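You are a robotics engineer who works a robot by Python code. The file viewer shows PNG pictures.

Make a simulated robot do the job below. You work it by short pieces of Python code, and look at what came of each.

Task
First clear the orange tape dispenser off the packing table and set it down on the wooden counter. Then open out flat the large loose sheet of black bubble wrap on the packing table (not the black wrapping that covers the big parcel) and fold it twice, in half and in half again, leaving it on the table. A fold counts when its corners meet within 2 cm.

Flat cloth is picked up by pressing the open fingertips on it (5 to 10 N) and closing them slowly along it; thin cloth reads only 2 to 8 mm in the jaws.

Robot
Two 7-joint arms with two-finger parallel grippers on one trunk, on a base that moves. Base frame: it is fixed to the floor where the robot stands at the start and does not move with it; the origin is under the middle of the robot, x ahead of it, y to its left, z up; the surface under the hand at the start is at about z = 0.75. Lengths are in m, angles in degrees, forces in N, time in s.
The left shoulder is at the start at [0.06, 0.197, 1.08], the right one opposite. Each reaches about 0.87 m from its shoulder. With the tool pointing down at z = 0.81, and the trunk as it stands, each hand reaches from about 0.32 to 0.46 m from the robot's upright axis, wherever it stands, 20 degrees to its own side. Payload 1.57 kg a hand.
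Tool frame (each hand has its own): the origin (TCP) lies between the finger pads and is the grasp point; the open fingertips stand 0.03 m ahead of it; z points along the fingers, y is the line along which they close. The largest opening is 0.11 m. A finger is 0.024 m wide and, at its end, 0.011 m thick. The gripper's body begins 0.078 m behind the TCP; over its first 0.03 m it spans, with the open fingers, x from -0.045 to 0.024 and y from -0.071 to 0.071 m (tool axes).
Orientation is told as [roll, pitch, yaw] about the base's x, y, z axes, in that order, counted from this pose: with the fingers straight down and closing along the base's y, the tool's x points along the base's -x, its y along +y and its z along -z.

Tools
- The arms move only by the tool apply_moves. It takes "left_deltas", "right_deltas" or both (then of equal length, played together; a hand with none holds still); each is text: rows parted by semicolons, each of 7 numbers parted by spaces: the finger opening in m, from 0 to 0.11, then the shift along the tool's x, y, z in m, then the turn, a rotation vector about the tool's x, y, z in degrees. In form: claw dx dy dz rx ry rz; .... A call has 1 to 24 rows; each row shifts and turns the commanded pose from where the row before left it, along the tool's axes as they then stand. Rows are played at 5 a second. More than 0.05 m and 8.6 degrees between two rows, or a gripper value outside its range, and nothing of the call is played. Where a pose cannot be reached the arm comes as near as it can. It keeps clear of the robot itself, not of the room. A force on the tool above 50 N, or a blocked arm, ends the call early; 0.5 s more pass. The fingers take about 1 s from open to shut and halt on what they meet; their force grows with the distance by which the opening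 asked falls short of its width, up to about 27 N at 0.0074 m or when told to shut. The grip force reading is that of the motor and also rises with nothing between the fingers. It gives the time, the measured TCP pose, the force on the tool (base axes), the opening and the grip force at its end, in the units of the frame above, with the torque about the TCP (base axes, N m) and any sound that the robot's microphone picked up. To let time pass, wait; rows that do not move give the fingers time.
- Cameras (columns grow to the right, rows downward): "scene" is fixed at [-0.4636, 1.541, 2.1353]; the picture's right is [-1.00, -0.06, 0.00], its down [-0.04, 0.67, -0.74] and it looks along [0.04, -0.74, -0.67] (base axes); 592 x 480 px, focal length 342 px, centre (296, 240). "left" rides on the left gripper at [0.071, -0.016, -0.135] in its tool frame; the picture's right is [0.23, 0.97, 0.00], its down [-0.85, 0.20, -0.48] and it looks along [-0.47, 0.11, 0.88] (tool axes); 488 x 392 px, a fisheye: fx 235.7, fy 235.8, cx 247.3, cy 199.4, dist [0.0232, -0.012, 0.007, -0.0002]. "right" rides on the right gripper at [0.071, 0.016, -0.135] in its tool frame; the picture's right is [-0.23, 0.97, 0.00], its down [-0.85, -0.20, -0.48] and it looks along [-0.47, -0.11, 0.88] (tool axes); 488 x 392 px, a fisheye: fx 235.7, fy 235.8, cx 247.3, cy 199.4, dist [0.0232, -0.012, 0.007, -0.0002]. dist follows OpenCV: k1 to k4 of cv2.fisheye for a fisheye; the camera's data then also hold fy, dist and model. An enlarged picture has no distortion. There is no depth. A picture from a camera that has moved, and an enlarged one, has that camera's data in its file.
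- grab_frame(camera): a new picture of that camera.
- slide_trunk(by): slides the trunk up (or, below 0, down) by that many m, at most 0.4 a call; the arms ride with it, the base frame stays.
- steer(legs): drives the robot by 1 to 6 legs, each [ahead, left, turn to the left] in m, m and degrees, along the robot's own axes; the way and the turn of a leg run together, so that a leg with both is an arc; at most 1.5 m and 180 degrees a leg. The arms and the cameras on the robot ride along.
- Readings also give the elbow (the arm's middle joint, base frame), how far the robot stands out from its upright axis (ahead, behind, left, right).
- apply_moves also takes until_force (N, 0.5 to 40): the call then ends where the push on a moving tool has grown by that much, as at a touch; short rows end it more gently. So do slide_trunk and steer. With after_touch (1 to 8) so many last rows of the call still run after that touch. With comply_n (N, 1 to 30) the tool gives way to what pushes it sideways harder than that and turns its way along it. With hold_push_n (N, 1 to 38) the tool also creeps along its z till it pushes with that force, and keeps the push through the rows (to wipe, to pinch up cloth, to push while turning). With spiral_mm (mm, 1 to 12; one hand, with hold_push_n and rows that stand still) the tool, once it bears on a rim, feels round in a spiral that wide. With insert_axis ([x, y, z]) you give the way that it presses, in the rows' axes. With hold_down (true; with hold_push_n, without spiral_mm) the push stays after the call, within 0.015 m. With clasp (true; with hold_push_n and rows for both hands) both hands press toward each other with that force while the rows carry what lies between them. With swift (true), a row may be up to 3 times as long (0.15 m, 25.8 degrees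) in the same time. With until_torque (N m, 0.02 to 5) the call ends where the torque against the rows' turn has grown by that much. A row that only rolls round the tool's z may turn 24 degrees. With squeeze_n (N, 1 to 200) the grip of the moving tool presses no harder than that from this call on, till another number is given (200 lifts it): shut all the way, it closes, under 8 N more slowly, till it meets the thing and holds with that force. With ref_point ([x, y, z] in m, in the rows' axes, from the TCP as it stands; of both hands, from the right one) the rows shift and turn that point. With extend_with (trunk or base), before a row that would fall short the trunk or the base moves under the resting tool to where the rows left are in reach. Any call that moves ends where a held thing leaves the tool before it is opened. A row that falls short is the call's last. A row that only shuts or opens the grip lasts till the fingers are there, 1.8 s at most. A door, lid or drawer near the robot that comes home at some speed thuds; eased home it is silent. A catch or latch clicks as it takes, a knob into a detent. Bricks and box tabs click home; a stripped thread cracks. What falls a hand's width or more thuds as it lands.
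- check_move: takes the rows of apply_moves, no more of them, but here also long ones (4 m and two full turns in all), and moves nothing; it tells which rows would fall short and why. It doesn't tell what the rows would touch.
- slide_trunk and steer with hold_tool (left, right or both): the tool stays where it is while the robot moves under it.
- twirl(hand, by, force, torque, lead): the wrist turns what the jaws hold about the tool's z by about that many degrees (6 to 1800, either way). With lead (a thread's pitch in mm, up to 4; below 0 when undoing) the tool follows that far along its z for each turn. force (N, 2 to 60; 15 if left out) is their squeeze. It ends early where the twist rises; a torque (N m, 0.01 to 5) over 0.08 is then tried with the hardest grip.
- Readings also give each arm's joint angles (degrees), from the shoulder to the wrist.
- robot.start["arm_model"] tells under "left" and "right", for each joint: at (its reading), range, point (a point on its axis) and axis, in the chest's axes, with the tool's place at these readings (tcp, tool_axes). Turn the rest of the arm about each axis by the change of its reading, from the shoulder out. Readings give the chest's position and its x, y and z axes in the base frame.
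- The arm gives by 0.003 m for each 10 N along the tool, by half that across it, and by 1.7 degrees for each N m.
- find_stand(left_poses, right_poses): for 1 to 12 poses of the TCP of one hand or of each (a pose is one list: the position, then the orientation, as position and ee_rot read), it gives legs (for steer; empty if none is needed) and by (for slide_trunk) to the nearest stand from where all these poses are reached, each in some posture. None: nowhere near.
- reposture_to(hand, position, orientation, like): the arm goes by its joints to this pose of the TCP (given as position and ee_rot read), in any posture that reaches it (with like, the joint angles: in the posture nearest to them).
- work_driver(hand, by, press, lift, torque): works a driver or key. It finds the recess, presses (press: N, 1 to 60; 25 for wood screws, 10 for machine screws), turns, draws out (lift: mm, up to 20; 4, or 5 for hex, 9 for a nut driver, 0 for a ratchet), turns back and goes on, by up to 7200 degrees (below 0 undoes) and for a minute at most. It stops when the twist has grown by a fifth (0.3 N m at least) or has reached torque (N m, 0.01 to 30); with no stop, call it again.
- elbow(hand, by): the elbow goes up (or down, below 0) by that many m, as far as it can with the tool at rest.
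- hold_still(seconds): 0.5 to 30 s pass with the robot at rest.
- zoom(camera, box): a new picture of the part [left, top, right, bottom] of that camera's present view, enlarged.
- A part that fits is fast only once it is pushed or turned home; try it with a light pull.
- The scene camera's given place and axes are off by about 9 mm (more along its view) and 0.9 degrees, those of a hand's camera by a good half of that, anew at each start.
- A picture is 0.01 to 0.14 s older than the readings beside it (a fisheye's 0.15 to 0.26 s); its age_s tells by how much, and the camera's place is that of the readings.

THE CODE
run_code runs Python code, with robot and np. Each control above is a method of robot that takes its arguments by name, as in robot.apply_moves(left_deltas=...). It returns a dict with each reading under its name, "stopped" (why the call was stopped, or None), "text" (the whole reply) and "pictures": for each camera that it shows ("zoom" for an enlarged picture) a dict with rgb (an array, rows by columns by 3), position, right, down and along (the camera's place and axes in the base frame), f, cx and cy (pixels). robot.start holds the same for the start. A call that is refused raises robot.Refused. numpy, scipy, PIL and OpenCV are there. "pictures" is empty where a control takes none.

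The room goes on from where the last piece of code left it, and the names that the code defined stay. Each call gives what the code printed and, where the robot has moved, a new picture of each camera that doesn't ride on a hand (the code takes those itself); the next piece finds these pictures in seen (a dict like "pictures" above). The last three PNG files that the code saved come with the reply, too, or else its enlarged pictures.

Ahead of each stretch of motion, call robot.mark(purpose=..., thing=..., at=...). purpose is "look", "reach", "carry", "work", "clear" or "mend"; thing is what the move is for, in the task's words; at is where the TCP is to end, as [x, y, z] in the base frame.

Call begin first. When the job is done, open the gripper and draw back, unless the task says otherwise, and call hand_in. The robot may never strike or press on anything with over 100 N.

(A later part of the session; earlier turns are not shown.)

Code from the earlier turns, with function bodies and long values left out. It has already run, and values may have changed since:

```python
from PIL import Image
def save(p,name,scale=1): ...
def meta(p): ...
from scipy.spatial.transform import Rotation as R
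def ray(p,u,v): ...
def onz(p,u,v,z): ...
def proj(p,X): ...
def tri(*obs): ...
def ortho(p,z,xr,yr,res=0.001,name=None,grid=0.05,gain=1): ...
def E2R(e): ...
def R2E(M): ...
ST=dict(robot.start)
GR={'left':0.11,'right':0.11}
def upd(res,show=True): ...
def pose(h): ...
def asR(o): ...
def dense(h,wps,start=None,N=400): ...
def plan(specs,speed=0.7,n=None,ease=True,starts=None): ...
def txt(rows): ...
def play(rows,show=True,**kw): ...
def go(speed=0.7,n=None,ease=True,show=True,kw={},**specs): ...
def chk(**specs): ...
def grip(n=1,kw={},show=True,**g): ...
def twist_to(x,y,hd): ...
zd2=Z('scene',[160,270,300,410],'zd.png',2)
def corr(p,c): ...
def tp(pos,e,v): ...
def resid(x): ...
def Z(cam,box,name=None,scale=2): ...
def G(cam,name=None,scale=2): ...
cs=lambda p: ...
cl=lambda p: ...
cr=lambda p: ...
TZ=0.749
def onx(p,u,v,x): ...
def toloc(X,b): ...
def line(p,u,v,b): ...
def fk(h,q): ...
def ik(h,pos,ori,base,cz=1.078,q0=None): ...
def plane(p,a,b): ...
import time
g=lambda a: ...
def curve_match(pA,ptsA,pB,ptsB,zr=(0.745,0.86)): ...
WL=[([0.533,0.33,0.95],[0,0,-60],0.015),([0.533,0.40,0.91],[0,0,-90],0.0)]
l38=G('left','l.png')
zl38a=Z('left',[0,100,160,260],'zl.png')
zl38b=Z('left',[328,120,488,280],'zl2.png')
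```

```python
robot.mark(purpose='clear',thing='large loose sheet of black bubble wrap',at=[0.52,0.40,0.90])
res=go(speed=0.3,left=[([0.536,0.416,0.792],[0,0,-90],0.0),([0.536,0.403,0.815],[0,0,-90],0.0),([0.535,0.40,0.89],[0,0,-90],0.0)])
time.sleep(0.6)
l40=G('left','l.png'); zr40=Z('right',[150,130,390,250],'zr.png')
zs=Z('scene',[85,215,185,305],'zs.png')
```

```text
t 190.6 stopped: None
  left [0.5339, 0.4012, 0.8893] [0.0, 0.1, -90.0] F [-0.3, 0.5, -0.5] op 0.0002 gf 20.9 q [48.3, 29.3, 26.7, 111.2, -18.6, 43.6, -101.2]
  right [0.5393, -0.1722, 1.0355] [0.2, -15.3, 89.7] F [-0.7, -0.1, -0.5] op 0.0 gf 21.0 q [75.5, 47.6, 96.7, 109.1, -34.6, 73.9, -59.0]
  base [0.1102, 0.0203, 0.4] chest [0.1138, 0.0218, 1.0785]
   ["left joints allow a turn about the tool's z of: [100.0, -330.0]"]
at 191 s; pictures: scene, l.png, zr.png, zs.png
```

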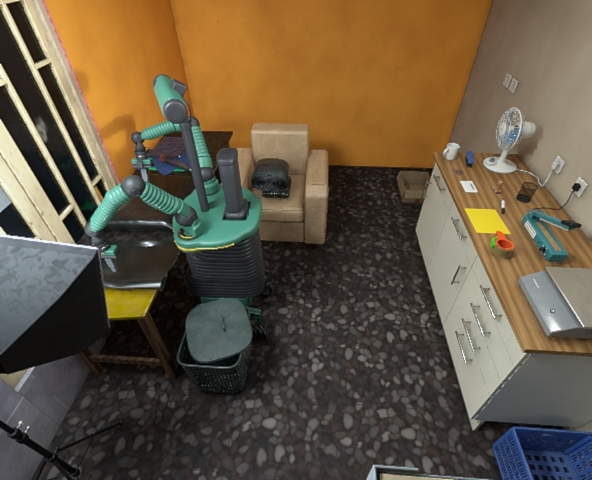

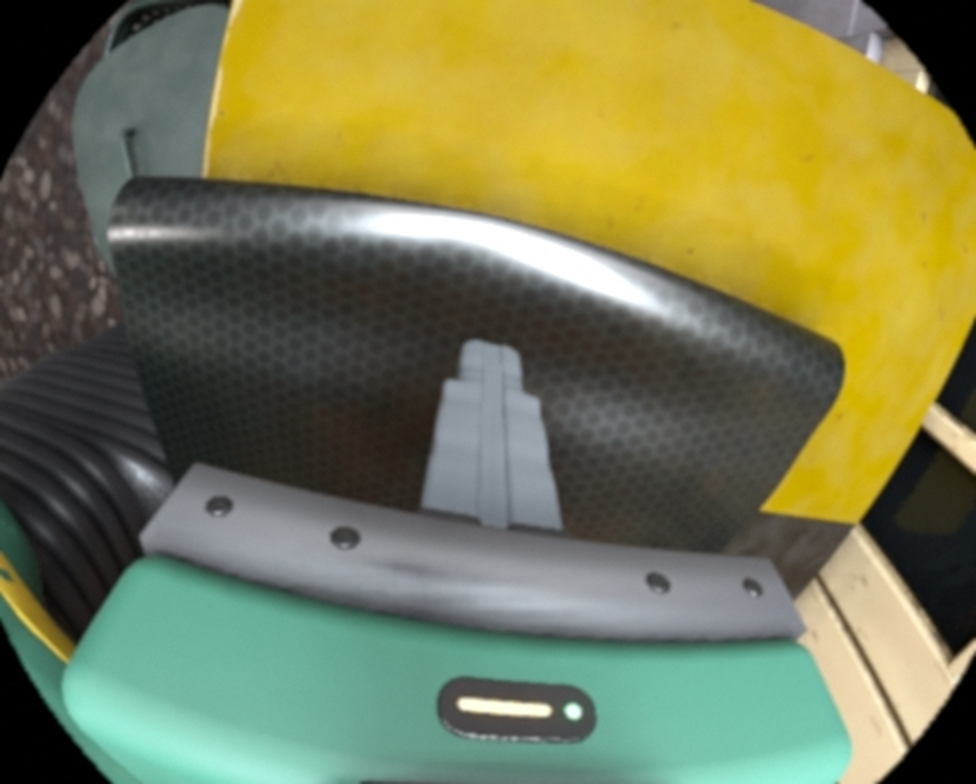

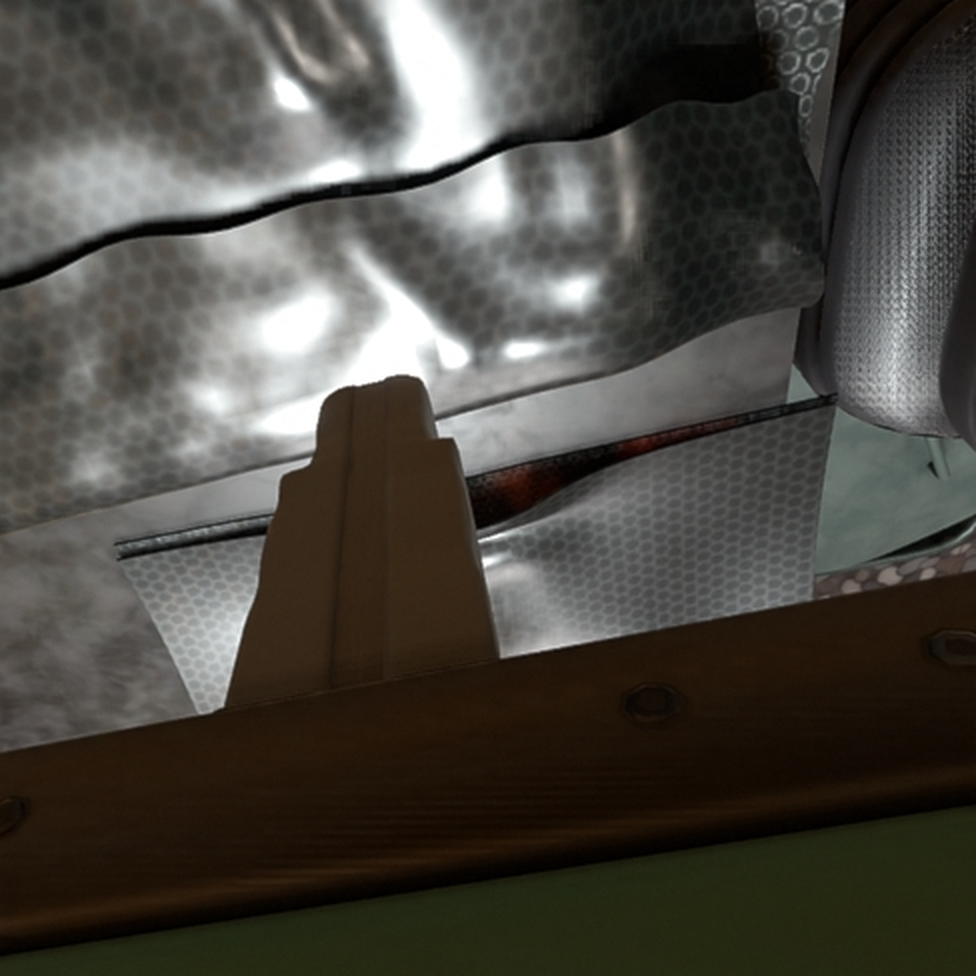

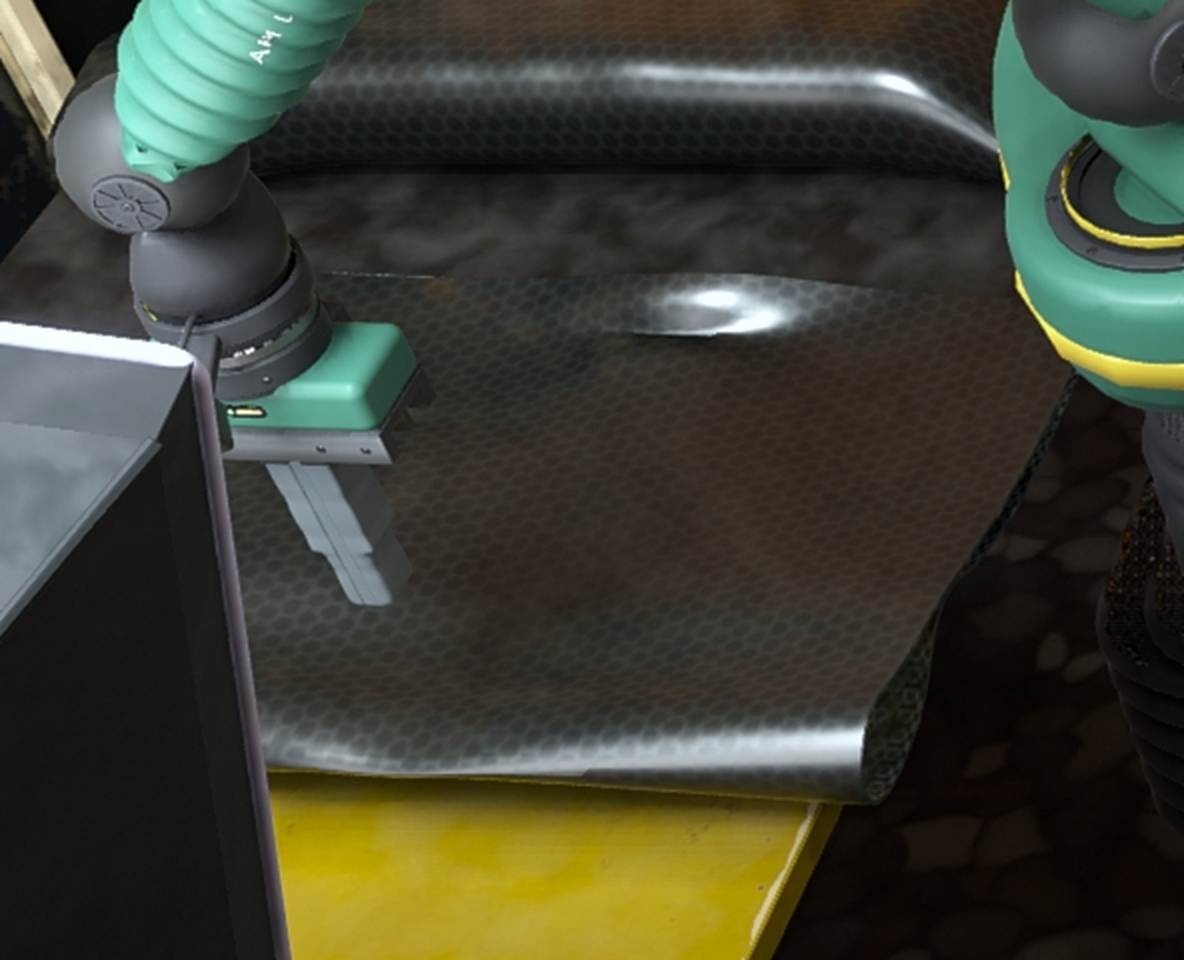

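```python
zc1=Z('right',[335,145,385,185],'c1.png'); zc2=Z('right',[155,185,205,225],'c2.png')
print('near top',onz(zr40,832/2,405/2,0.756).round(4),'bottom',onz(zr40,837/2,395/2,0.752).round(4))
print('far top',onz(zr40,118/2,561/2,0.757).round(4),'bottom',onz(zr40,115/2,544/2,0.753).round(4))
def OT(t,yaw): return R.from_euler('y',-t,degrees=True).as_matrix()@E2R([0,0,yaw])   # t>0: fingers point ahead
def TCPof(C,M): return np.array(C)-M@np.array([0,0,0.03])
print(OT(45,90)[:,2])
qL=ST['left_joint angles'];qR=ST['right_joint angles']
for nm,b,C,t in [('grasp',[-0.13,0.02,0],[0.332,0,0.757],45),('grasp',[-0.10,0.02,0],[0.332,0,0.757],40),('up',[-0.10,0.02,0],[0.38,0,0.96],5),('over',[0.05,0.02,0],[0.5,0,0.92],-15),('end',[0.11,0.02,0],[0.585,0,0.785],-20),('end',[0.11,0.02,0],[0.585,0,0.785],-28),('end',[0.11,0.02,4],[0.585,0,0.785],-25)]:
    for h,y,yaw,q in (('left',0.40,-90,qL),('right',0.10,90,qR)):
        M=OT(t,yaw);print(nm,b,t,h,ik(h,TCPof([C[0],y,C[2]],M),M,b,q0=q))
```

```text
near top [0.3071 0.0805 0.756 ] bottom [0.303  0.0772 0.752 ]
far top [0.7573 0.0805 0.757 ] bottom [0.7547 0.0692 0.753 ]
[ 0.70710678  0.         -0.70710678]
grasp [-0.13, 0.02, 0] 45 left (array([  66.,   52.,   24.,  134.,  -30.,  -35., -116.]), 0.0)
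grasp [-0.13, 0.02, 0] 45 right (array([   5.,   90.,   66.,  120., -141.,   94.,   33.]), 0.0)
grasp [-0.1, 0.02, 0] 40 left (array([  66.,   48.,   23.,  137.,  -29.,  -31., -115.]), 0.0)
grasp [-0.1, 0.02, 0] 40 right (array([   4.,   88.,   68.,  123., -135.,   93.,   35.]), 0.0)
up [-0.1, 0.02, 0] 5 left (array([  49.,   25.,   31.,   97.,  -13.,   57., -104.]), 0.0)
up [-0.1, 0.02, 0] 5 right (array([  7.,  53.,  73.,  84., -55.,  79., -21.]), 0.0)
over [0.05, 0.02, 0] -15 left (array([ 38.,  39.,  25.,  84., -20.,  76., -99.]), 0.0)
over [0.05, 0.02, 0] -15 right (array([  2.,  65.,  72.,  70., -46.,  91., -29.]), 0.0)
end [0.11, 0.02, 0] -20 left (array([ 31.,  60.,  19.,  72., -24.,  72., -96.]), 0.0)
end [0.11, 0.02, 0] -20 right (array([ -3.,  82.,  66.,  55., -53.,  88., -38.]), 0.0)
end [0.11, 0.02, 0] -28 left (array([ 27.,  68.,  18.,  58., -24.,  85., -98.]), 0.0)
end [0.11, 0.02, 0] -28 right (array([-11.,  89.,  69.,  34., -52., 100., -47.]), 0.0)
end [0.11, 0.02, 4] -25 left (array([ 23.,  67.,  19.,  58., -24.,  83., -97.]), 0.0)
end [0.11, 0.02, 4] -25 right (array([  0.,  84.,  67.,  52., -51.,  91., -40.]), 0.0)
at 191 s; pictures: c1.png, c2.png
```

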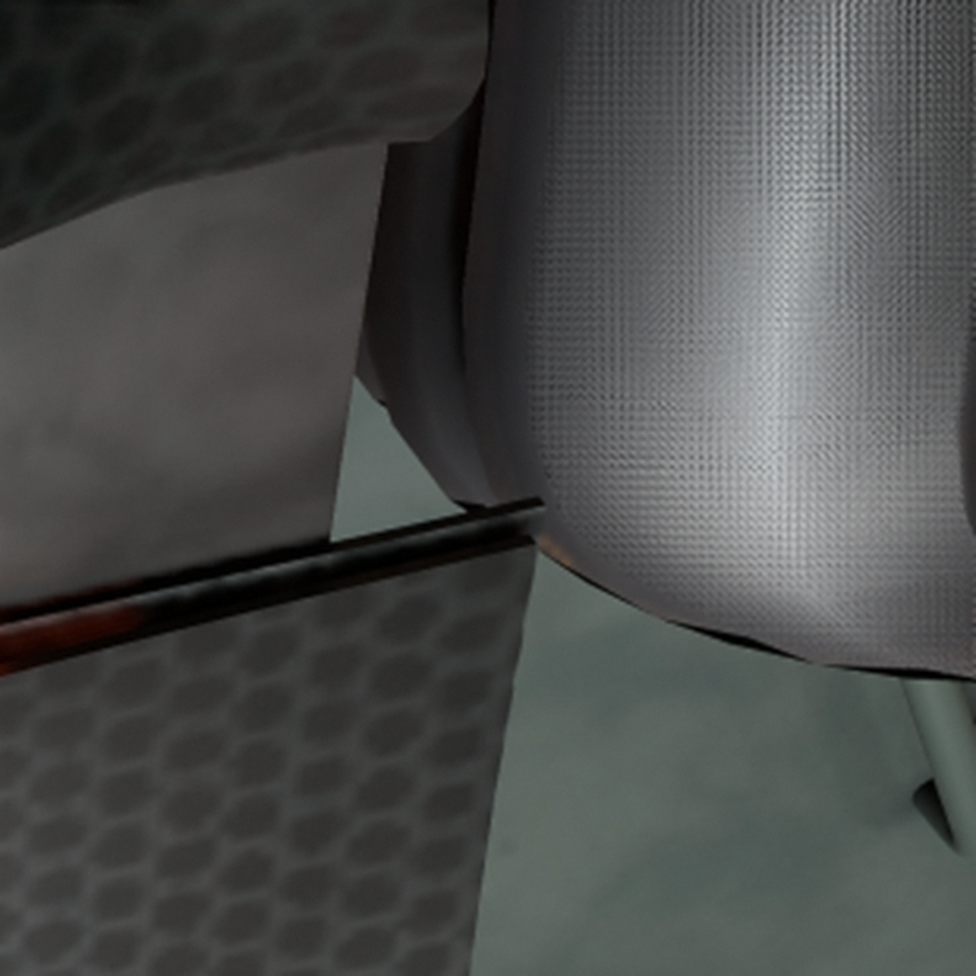

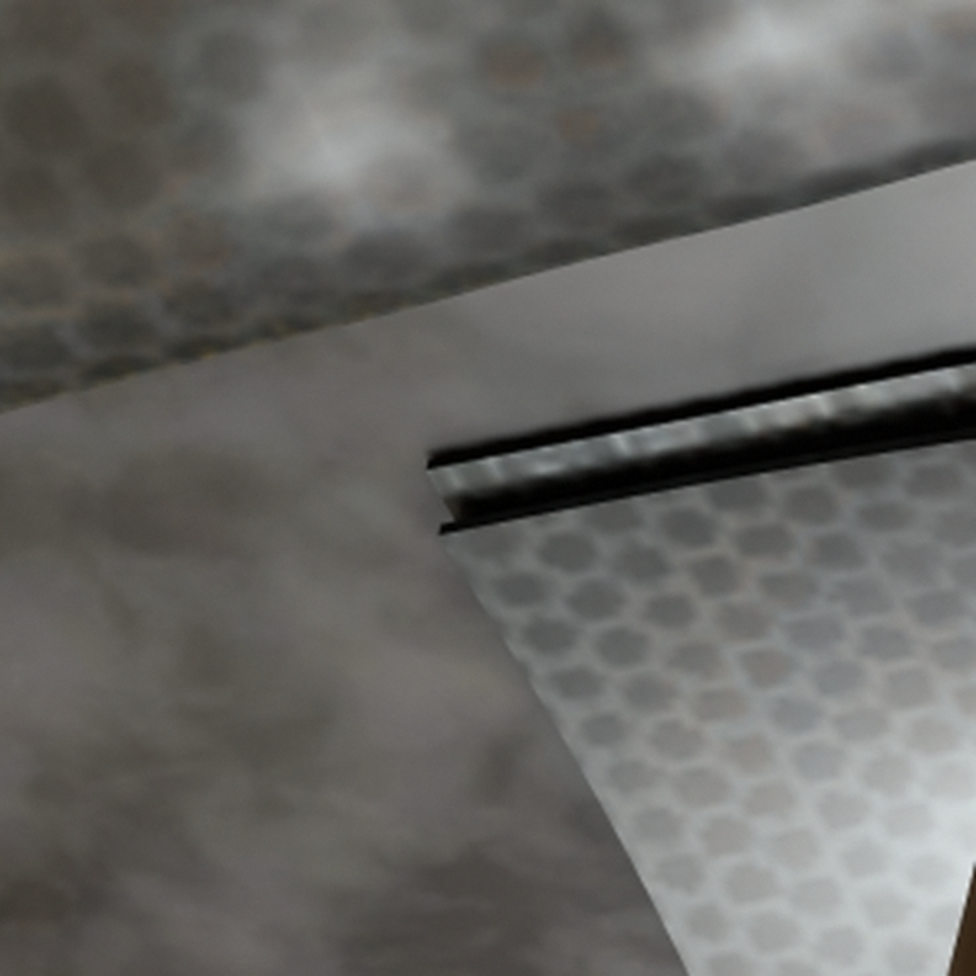

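```python
print('table edge',onz(zc1,330/2,540/2,TZ),onz(zc1,385/2,150/2,TZ))
robot.mark(purpose='reach',thing='large loose sheet of black bubble wrap',at=[0.31,0.41,0.78])
res=upd(robot.steer(legs=[twist_to(-0.16,0.02,0)]))
TL=42
n_=np.array([np.cos(np.radians(TL)),0,np.sin(np.radians(TL))]); ax=OT(TL,90)[:,2]
def tcp_upper(U,op,M): return np.array(U)-n_*op/2-M[:,2]*0.03
ML=OT(TL,-90);MR=OT(TL,90)
UR=np.array([0.331,0.098,0.760]); UL=np.array([0.336,0.412,0.760])
preR=tcp_upper(UR,0.06,MR)-ax*0.06; preL=tcp_upper(UL+[0,0,0.047],0.09,ML)-ax*0.04
print(preL,preR)
chk(left=[(preL,ML,0.09)],right=[([0.27,0.03,0.93],OT(15,90),0.04),(preR,MR,0.06)])
zs=Z('scene',[85,215,215,325],'zs.png')
```

```text
table edge [0.33089634 0.07724205 0.749     ] [0.32995164 0.01318275 0.749     ]
t 196.9 stopped: stopped in leg 1: the robot was blocked (base on something outside, left, 0.06 m up); the commanded pose is now the measured one
  left [0.4482, 0.3996, 0.8901] [0.0, 0.0, -90.0] F [-1.0, 0.0, -0.6] op 0.0002 gf 21.4 q [48.3, 29.3, 26.7, 111.1, -18.6, 43.7, -101.2]
  right [0.4522, -0.1721, 1.0362] [0.2, -15.2, 89.5] F [0.5, -0.2, -1.0] op 0.0 gf 21.3 q [75.5, 47.6, 96.7, 109.1, -34.6, 73.9, -59.0]
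  base [0.0255, 0.0193, -0.1] chest [0.0268, 0.0224, 1.0789]
   ['stops so far: 1', 'stopped in leg 1: the robot was blocked (base on something outside, left, 0.06 m up); the commanded pose is now the measured one']
[0.25571934 0.412      0.82890926] [0.2484839  0.098      0.80680912]
left hand would fall short: row 7, 8, 9, 10, 11, 12 (row 7: joint 4 at its end (1 is at the shoulder); short by 0.004 m and 1.0 degrees; the last pose is in reach with the trunk moved by 0.1 m; with extend_with the robot looks for a place from which the rows are in reach)
right hand would fall short: row 9, 10, 11, 12 (row 9: the arm would meet the robot's body; short by 0.027 m and 6.0 degrees; no clear posture reaches the last pose from here; it does with the base -0.2 m ahead and 0.0 to the left and the trunk moved by -0.15; with extend_with the robot looks for a place from which the rows are in reach)
at 197 s; pictures: scene, zs.png
```

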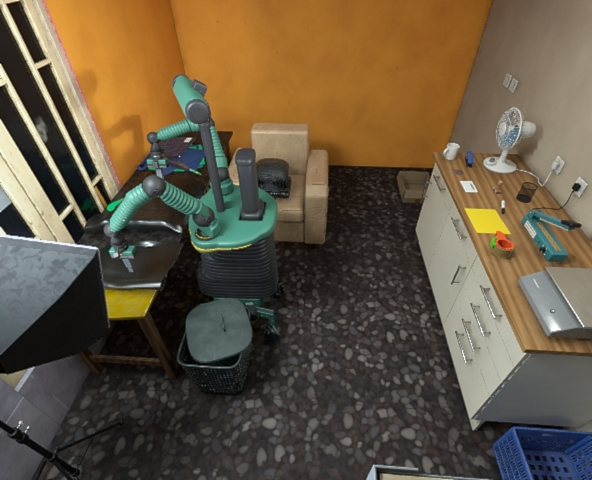

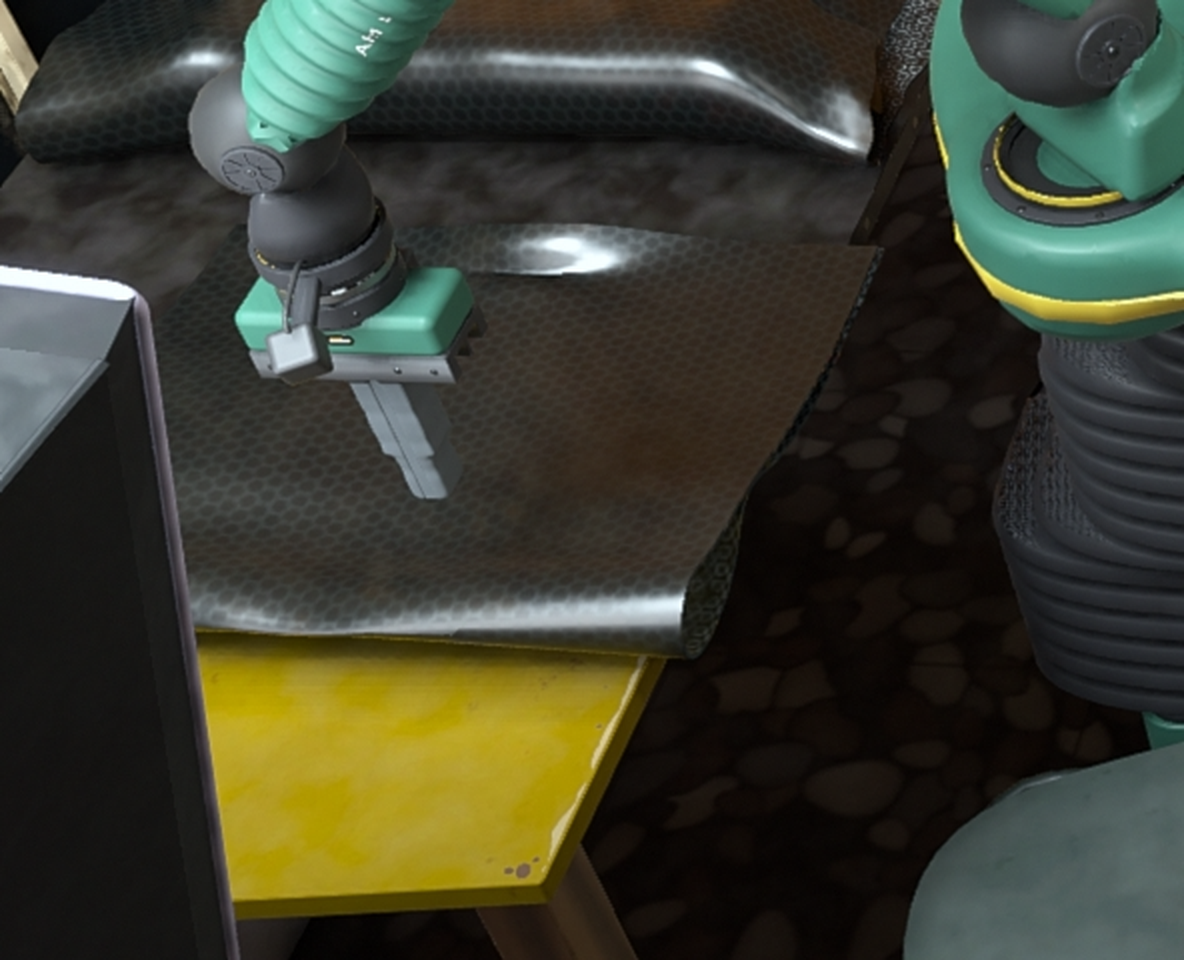

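```python
zd3=Z('scene',[160,270,300,410],'zd.png')
a_=zd2['rgb'].astype('uint8'); b_=zd3['rgb'].astype('uint8')
Image.fromarray(np.hstack([g(a_),g(b_)])).save('o1.png')
l41=G('left','l.png')
print(res['text'])
```

```text
time: 196.9
left_position: [0.4482, 0.3996, 0.8901]
left_ee_rot: [0.0, 0.0, -90.0]
left_contact_force: [-1.0, 0.0, -0.6]
left_moment: [-0.01, -0.01, -0.03]
left_opening: 0.0002
left_finger_force: 21.4
left_joint angles: [48.3, 29.3, 26.7, 111.1, -18.6, 43.7, -101.2]
left_elbow: [0.2149, 0.3455, 1.3346]
right_position: [0.4522, -0.1721, 1.0362]
right_ee_rot: [0.2, -15.2, 89.5]
right_contact_force: [0.5, -0.2, -1.0]
right_moment: [-0.03, 0.0, -0.03]
right_opening: 0.0
right_finger_force: 21.3
right_joint angles: [75.5, 47.6, 96.7, 109.1, -34.6, 73.9, -59.0]
right_elbow: [0.1781, -0.3867, 1.2918]
trunk travel left (down, up): [-0.574, 0.416]
robot x, y, heading: [0.0255, 0.0193, -0.1]
stands out: [0.482, 0.328, 0.473, 0.487]
chest position: [0.0268, 0.0224, 1.0789]
chest axes: [[1.0, 0.0051, -0.001], [-0.0051, 1.0, -0.0001], [0.001, 0.0001, 1.0]]
stops so far: 1
stopped in leg 1: the robot was blocked (base on something outside, left, 0.06 m up); the commanded pose is now the measured one
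at 197 s; pictures: zd.png, o1.png, l.png
```

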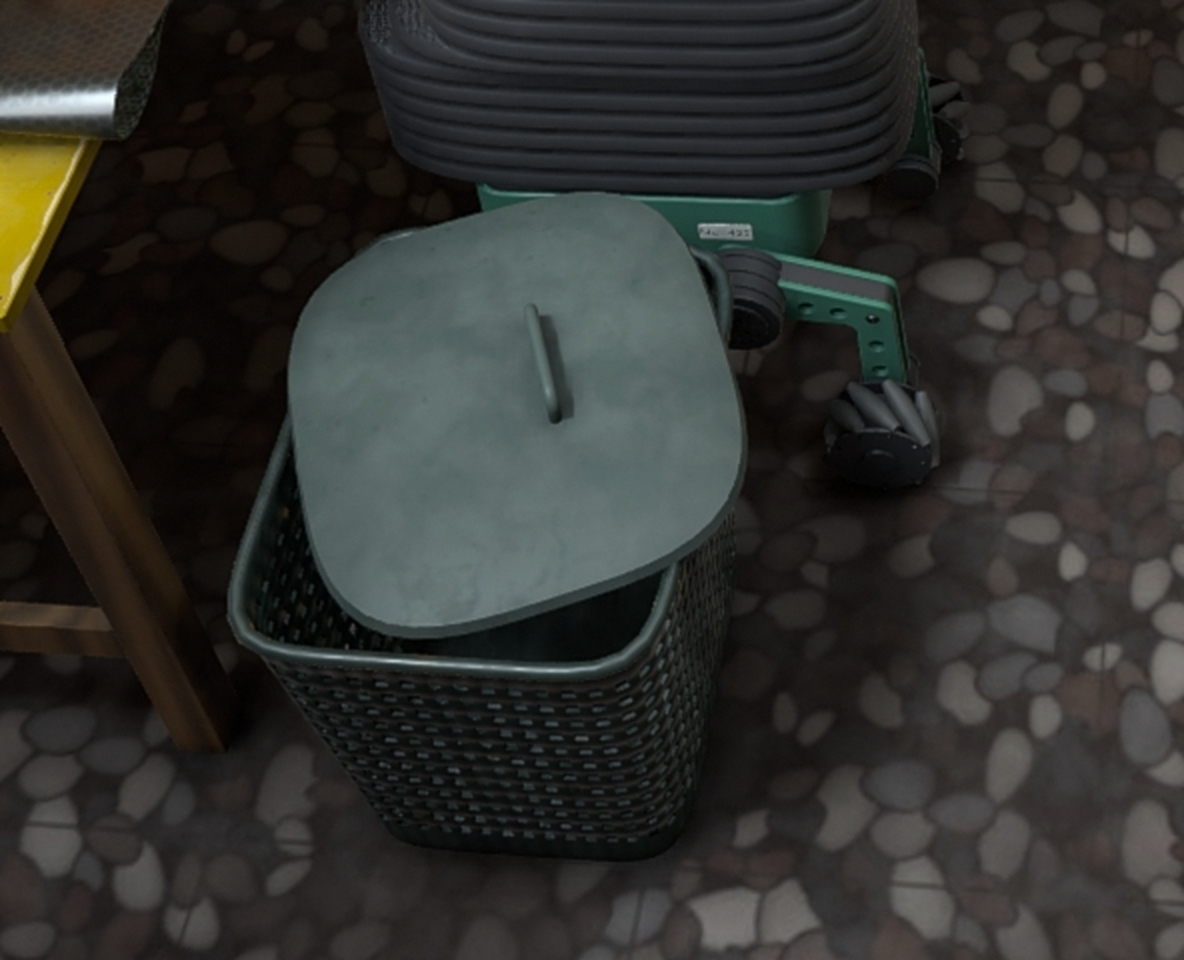

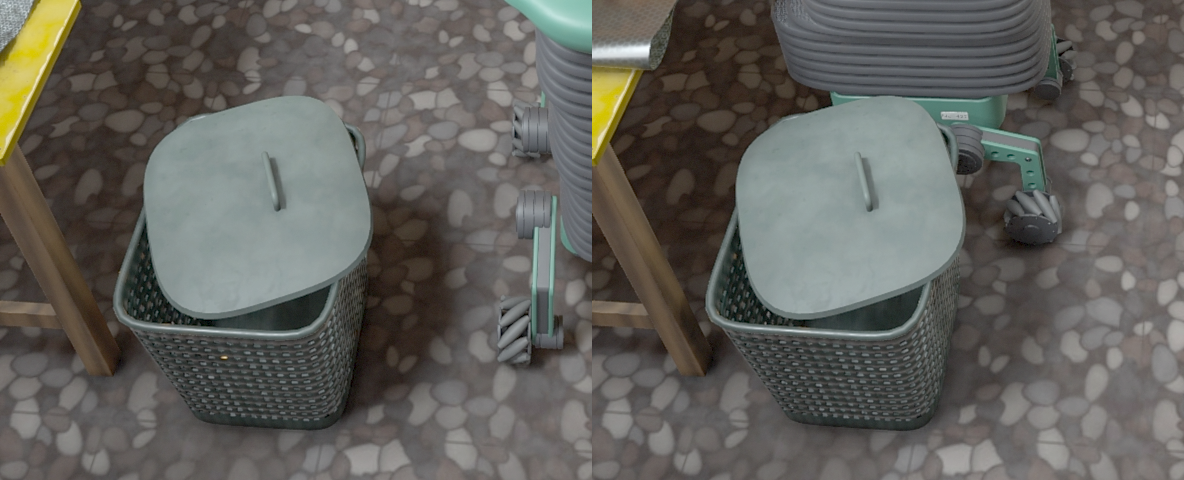

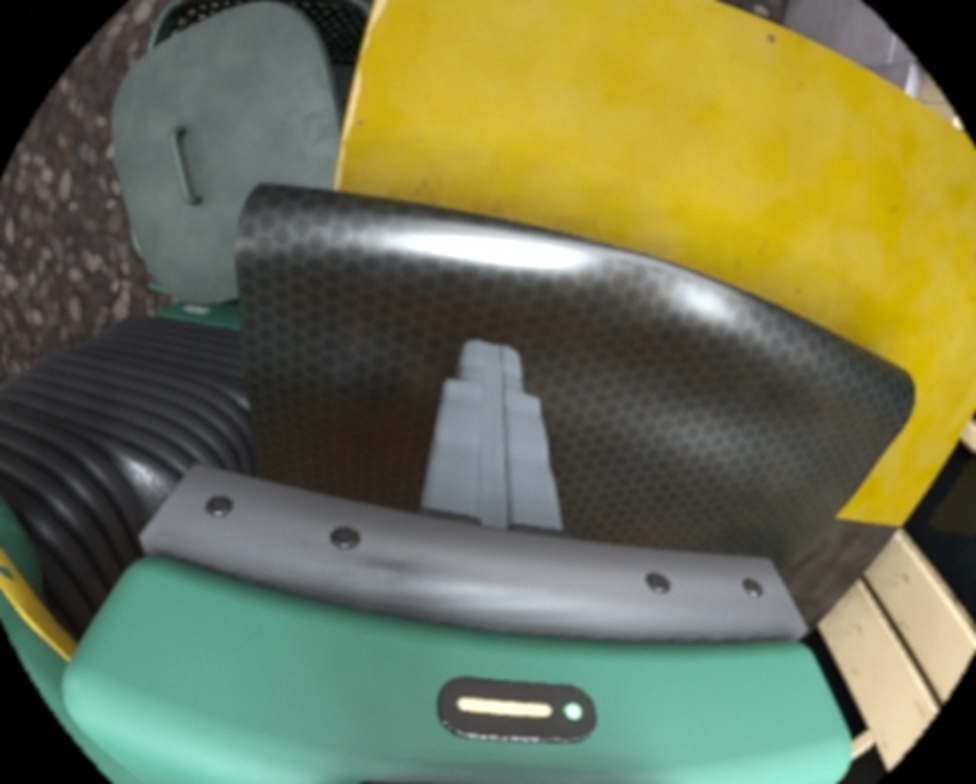

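```python
print({k:v for k,v in ST.items() if k not in ('text','pictures')})
print(GR, ML, MR, n_, ax, UR, UL)
p=G('scene','s.png')
p2=Z('scene',[85,195,205,325],'z.png')
```

```text
{'stopped': 'stopped in leg 1: the robot was blocked (base on something outside, left, 0.06 m up); the commanded pose is now the measured one', 'time': 196.9, 'left_position': [0.4482, 0.3996, 0.8901], 'left_ee_rot': [0.0, 0.0, -90.0], 'left_contact_force': [-1.0, 0.0, -0.6], 'left_moment': [-0.01, -0.01, -0.03], 'left_opening': 0.0002, 'left_finger_force': 21.4, 'left_joint angles': [48.3, 29.3, 26.7, 111.1, -18.6, 43.7, -101.2], 'left_elbow': [0.2149, 0.3455, 1.3346], 'right_position': [0.4522, -0.1721, 1.0362], 'right_ee_rot': [0.2, -15.2, 89.5], 'right_contact_force': [0.5, -0.2, -1.0], 'right_moment': [-0.03, 0.0, -0.03], 'right_opening': 0.0, 'right_finger_force': 21.3, 'right_joint angles': [75.5, 47.6, 96.7, 109.1, -34.6, 73.9, -59.0], 'right_elbow': [0.1781, -0.3867, 1.2918], 'trunk travel left (down, up)': [-0.574, 0.416], 'robot x, y, heading': [0.0255, 0.0193, -0.1], 'stands out': [0.482, 0.328, 0.473, 0.487], 'chest position': [0.0268, 0.0224, 1.0789], 'chest axes': [[1.0, 0.0051, -0.001], [-0.0051, 1.0, -0.0001], [0.001, 0.0001, 1.0]], 'arm_model': {'left': {'at': [4.6, -0.94, -25.87, 120.6, -0.44, 60.16, -30.25], 'range': [[-129.0, 129.0], [-18.0, 155.0], [-147.0, 147.0], [2.0, 147.0], [-164.0, 164.0], [-115.0, 115.0], [-172.0, 172.0]], 'point': [[0.0587, 0.1962, -0.0988], [0.0586, 0.1961, 0.0012], [0.0569, 0.1959, 0.0944], [0.0837, 0.2134, 0.3124], [0.173, 0.2658, 0.2942], [0.331, 0.3579, 0.1901], [0.3312, 0.358, 0.1201]], 'axis': [[-0.0013, -0.001, 1.0], [-0.0801, 0.9968, 0.0009], [0.0176, 0.0023, -0.9998], [-0.507, 0.8619, -0.007], [-0.7508, -0.4376, 0.4948], [-0.5038, 0.8638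, -0.0004], [-0.0029, -0.0013, 1.0]], 'slides': [False, False, False, False, False, False, False], 'tcp': [0.3317, 0.3582, -0.0529], 'tool_axes': [[-1.0, 0.0001, -0.0029], [0.0001, 1.0, 0.0013], [0.0029, 0.0013, -1.0]]}, 'right': {'at': [-24.98, 5.24, 5.21, 103.32, -0.52, 71.44, 30.33], 'range': [[-129.0, 129.0], [-18.0, 155.0], [-147.0, 147.0], [2.0, 147.0], [-164.0, 164.0], [-115.0, 115.0], [-172.0, 172.0]], 'point': [[0.0587, -0.1982, -0.0992], [0.0586, -0.1983, 0.0008], [0.0662, -0.1947, 0.0937], [0.1144, -0.1688, 0.307], [0.2053, -0.116, 0.3094], [0.3776, -0.0152, 0.2428], [0.3777, -0.0151, 0.1728]], 'axis': [[0.0013, 0.001, -1.0], [-0.4223, 0.9064, 0.0003], [0.0815, 0.0376, 0.996], [-0.5025, 0.8645, 0.0085], [0.8188, 0.479, -0.3164], [-0.505, 0.8631, -0.0001], [0.0017, 0.0009, -1.0]], 'slides': [False, False, False, False, False, False, False], 'tcp': [0.378, -0.015, -0.0002], 'tool_axes': [[-1.0, -0.0001, -0.0017], [-0.0001, 1.0, 0.0009], [0.0017, 0.0009, -1.0]]}}, "right joints allow a turn about the tool's z of": [270.0, -140.0], 'left_mean force': [0.09, 0.49, -0.17], 'right_mean force': [-0.24, 0.17, 0.11], 'cut short': 'leg 1, 2', 'stopped in row 6 (right hand)': 'the held thing left the tool; the commanded pose is now the measured one', 'stopped in row 5 (right hand)': "the force on the tool changed by as much as was asked; the commanded pose now lies on the row's line, as far along as the tool got", "left joints allow a turn about the tool's z of": [100.0, -330.0], 'stopped in row 5 (left hand)': "the force on the tool changed by as much as was asked; the commanded pose now lies on the row's line, as far along as the tool got", 'stopped in row 10 (right hand)': "the force on the tool changed by as much as was asked; the commanded pose now lies on the row's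 line, as far along as the tool got", 'stopped in row 6 (left hand)': "the force on the tool changed by as much as was asked; the commanded pose now lies on the row's line, as far along as the tool got", 'stopped in row 10 (left hand)': "the force on the tool changed by as much as was asked; the commanded pose now lies on the row's line, as far along as the tool got", 'stops so far': 1, 'stopped in leg 1': 'the robot was blocked (base on something outside, left, 0.06 m up); the commanded pose is now the measured one'}
{'left': 0.0, 'right': 0.0} [[-1.65011299e-16  7.43144825e-01  6.69130606e-01]
 [ 1.00000000e+00  2.22044605e-16  0.00000000e+00]
 [-1.48576841e-16  6.69130606e-01 -7.43144825e-01]] [[-1.65011299e-16 -7.43144825e-01  6.69130606e-01]
 [-1.00000000e+00  2.22044605e-16  0.00000000e+00]
 [-1.48576841e-16 -6.69130606e-01 -7.43144825e-01]] [0.74314483 0.         0.66913061] [ 0.66913061  0.         -0.74314483] [0.331 0.098 0.76 ] [0.336 0.412 0.76 ]
at 197 s; pictures: s.png, z.png
```

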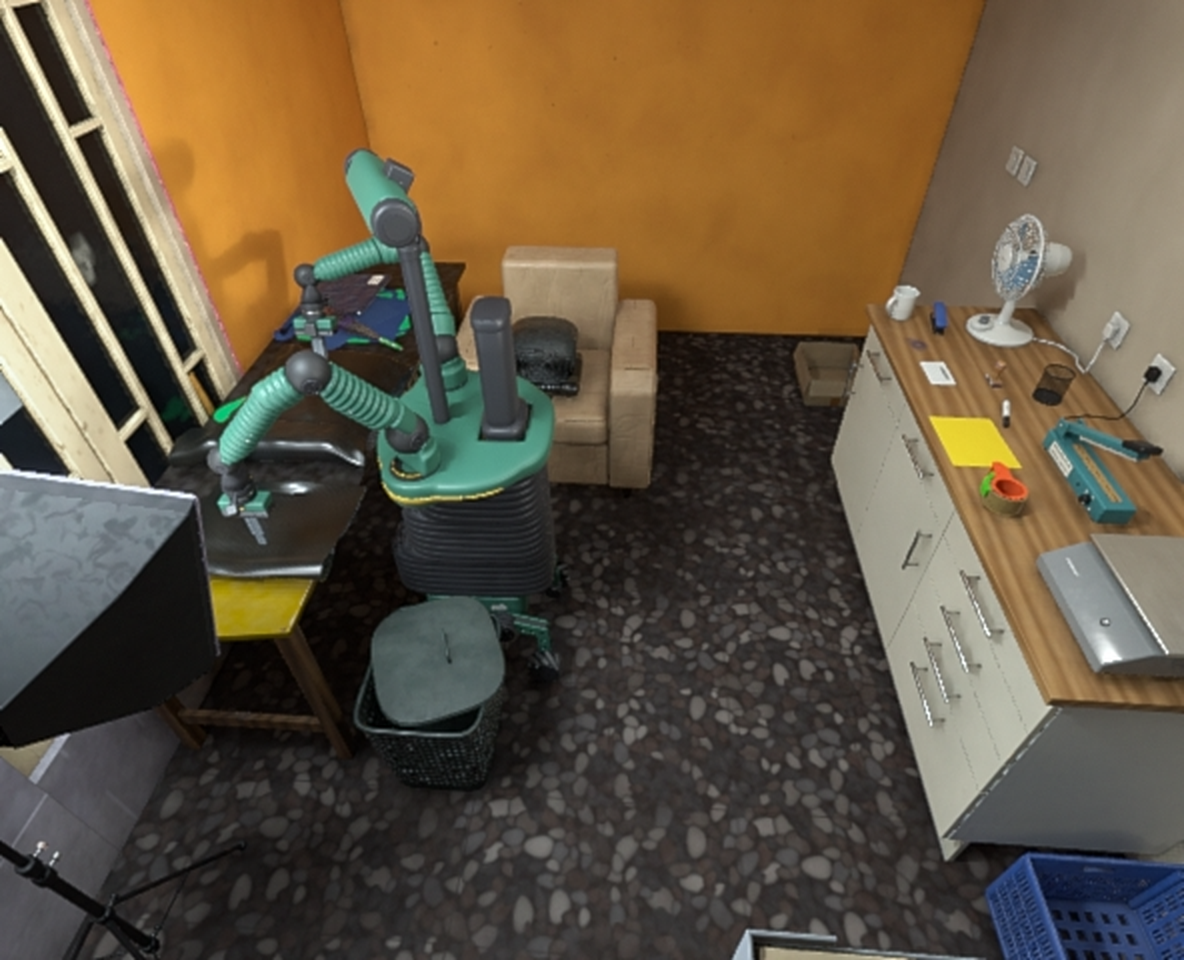

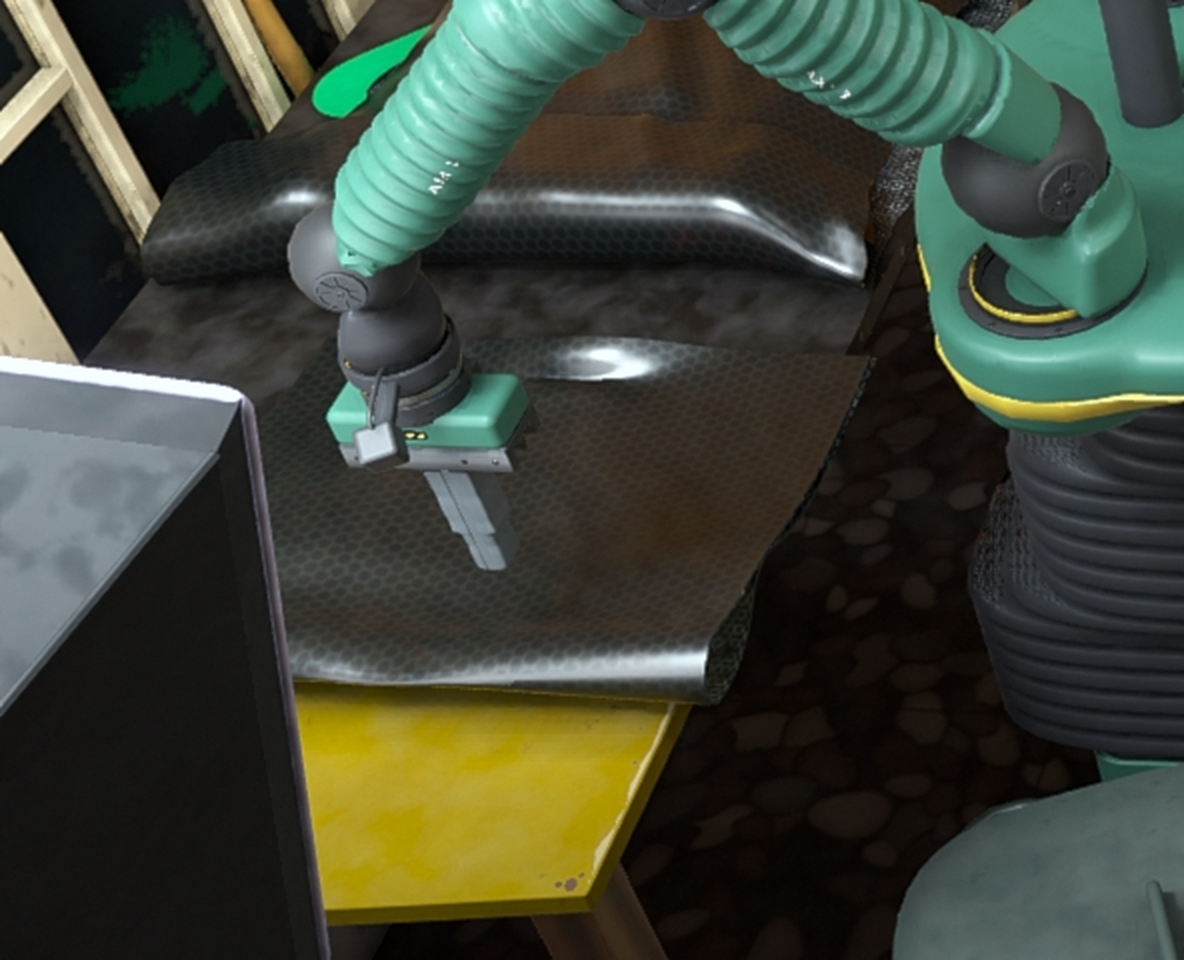

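```python
robot.mark(purpose="reach", thing="near edge of the folded bubble wrap", at=[0.26,0.37,0.89])
res=robot.steer(legs=[[-0.012,-0.031,0],[-0.18,0.0,0]]); upd(res,True)
print(res['stopped'])
time.sleep(0.5)
pl=G('left','l.png'); pr=G('right','r.png')
```

```text
t 198.7 stopped: None
  left [0.252, 0.3697, 0.8918] [0.3, 0.0, -89.7] F [-0.5, -0.4, 0.8] op 0.0002 gf 21.3 q [48.2, 29.4, 26.7, 111.0, -18.6, 43.6, -101.1]
  right [0.2584, -0.2044, 1.0384] [-0.2, -15.0, 89.8] F [-0.6, 0.6, 1.3] op 0.0 gf 21.5 q [75.3, 47.6, 96.5, 109.0, -34.7, 73.8, -59.0]
  base [-0.1657, -0.0095, 0.3] chest [-0.1698, -0.0104, 1.0792]
   ['stops so far: 1']
None
at 199 s; pictures: scene, l.png, r.png
```

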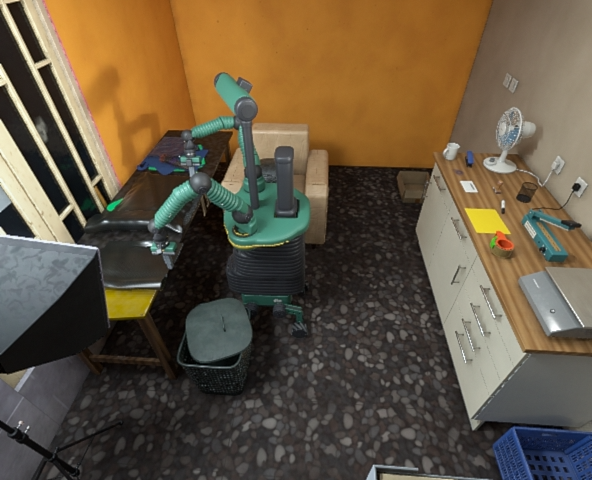

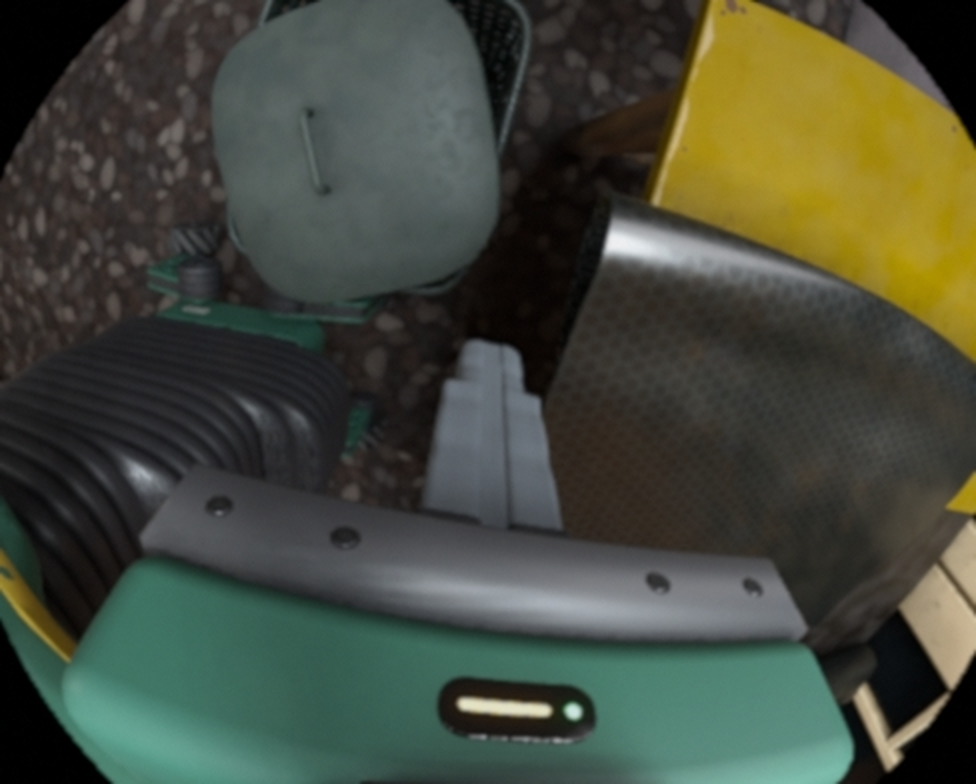

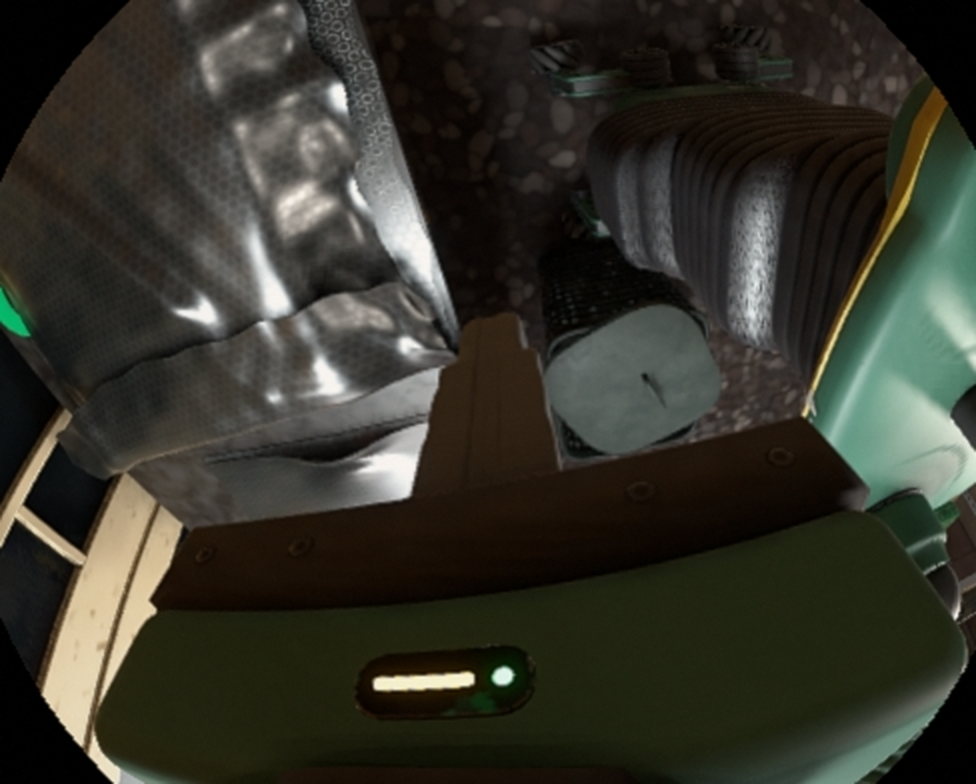

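```python
UR=np.array([0.329,0.098,0.760]); UL=np.array([0.336,0.412,0.760])
preR=np.array([0.248,0.098,0.807]); preL=np.array([0.256,0.412,0.829])
wl=[([0.245,0.395,0.885],OT(20,-90),0.05),(preL,ML,0.09)]
wr=[([0.255,0.02,0.93],OT(20,90),0.04),(preR,MR,0.06)]
chk(left=wl,right=wr)
fl=[(tcp_upper(UL+[0,0,0.048],0.09,ML),ML,0.09),(tcp_upper(UL,0.05,ML),ML,0.05),(tcp_upper(UL,0.008,ML),ML,0.0)]
fr=[(tcp_upper(UR+[-0.008,0,0.03],0.06,MR),MR,0.06),(tcp_upper(UR,0.05,MR),MR,0.05),(tcp_upper(UR,0.008,MR),MR,0.0)]
def liftwp(y,yaw,L): return [(TCPof([x,y,z],OT(t,yaw)),OT(t,yaw),0.0) for x,z,t in L]
L1=[(0.335,0.82,35),(0.35,0.90,20),(0.40,0.945,5)]
chk(left=wl+fl+liftwp(0.412,-90,L1),right=wr+fr+liftwp(0.098,90,L1))
```

```text
every row is in reach
every row is in reach
at 199 s; pictures: scene
```

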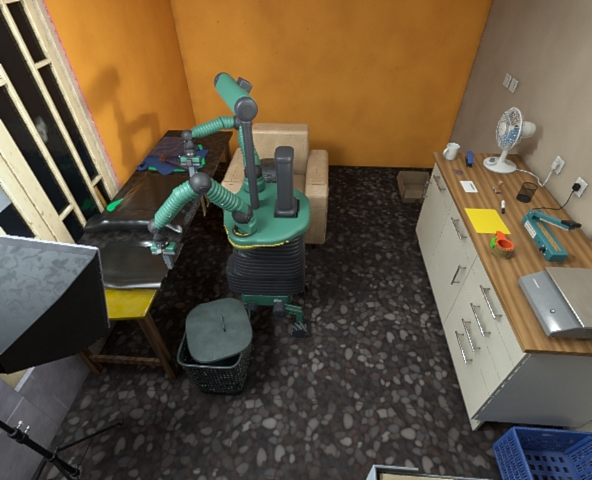

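```python
robot.mark(purpose="reach", thing="near edge of the folded bubble wrap (both layers, both corners)", at=[0.305,0.098,0.78])
res=go(speed=0.75,left=wl,right=wr)
time.sleep(0.5)
pl=G('left','l.png'); pr=G('right','r.png'); ps=Z('scene',[120,235,200,305],'z.png')
```

```text
t 202.9 stopped: None
  left [0.2602, 0.4126, 0.8283] [41.7, 0.1, -90.0] F [-0.2, 0.1, 0.1] op 0.0895 gf 0.0 q [87.9, 47.7, 43.8, 133.3, -20.1, -15.0, -131.4]
  right [0.2512, 0.0964, 0.8057] [-41.7, -0.2, 90.2] F [0.2, 0.6, -1.1] op 0.0604 gf 0.1 q [-23.6, 53.1, 37.9, 120.6, -112.8, 60.4, 56.6]
  base [-0.1657, -0.0095, 0.3] chest [-0.1645, -0.0091, 1.0792]
   ["left joints allow a turn about the tool's z of: [100.0, -360.0]", "right joints allow a turn about the tool's z of: [160.0, -20.0]", 'stops so far: 1']
at 203 s; pictures: scene, l.png, r.png, z.png
```

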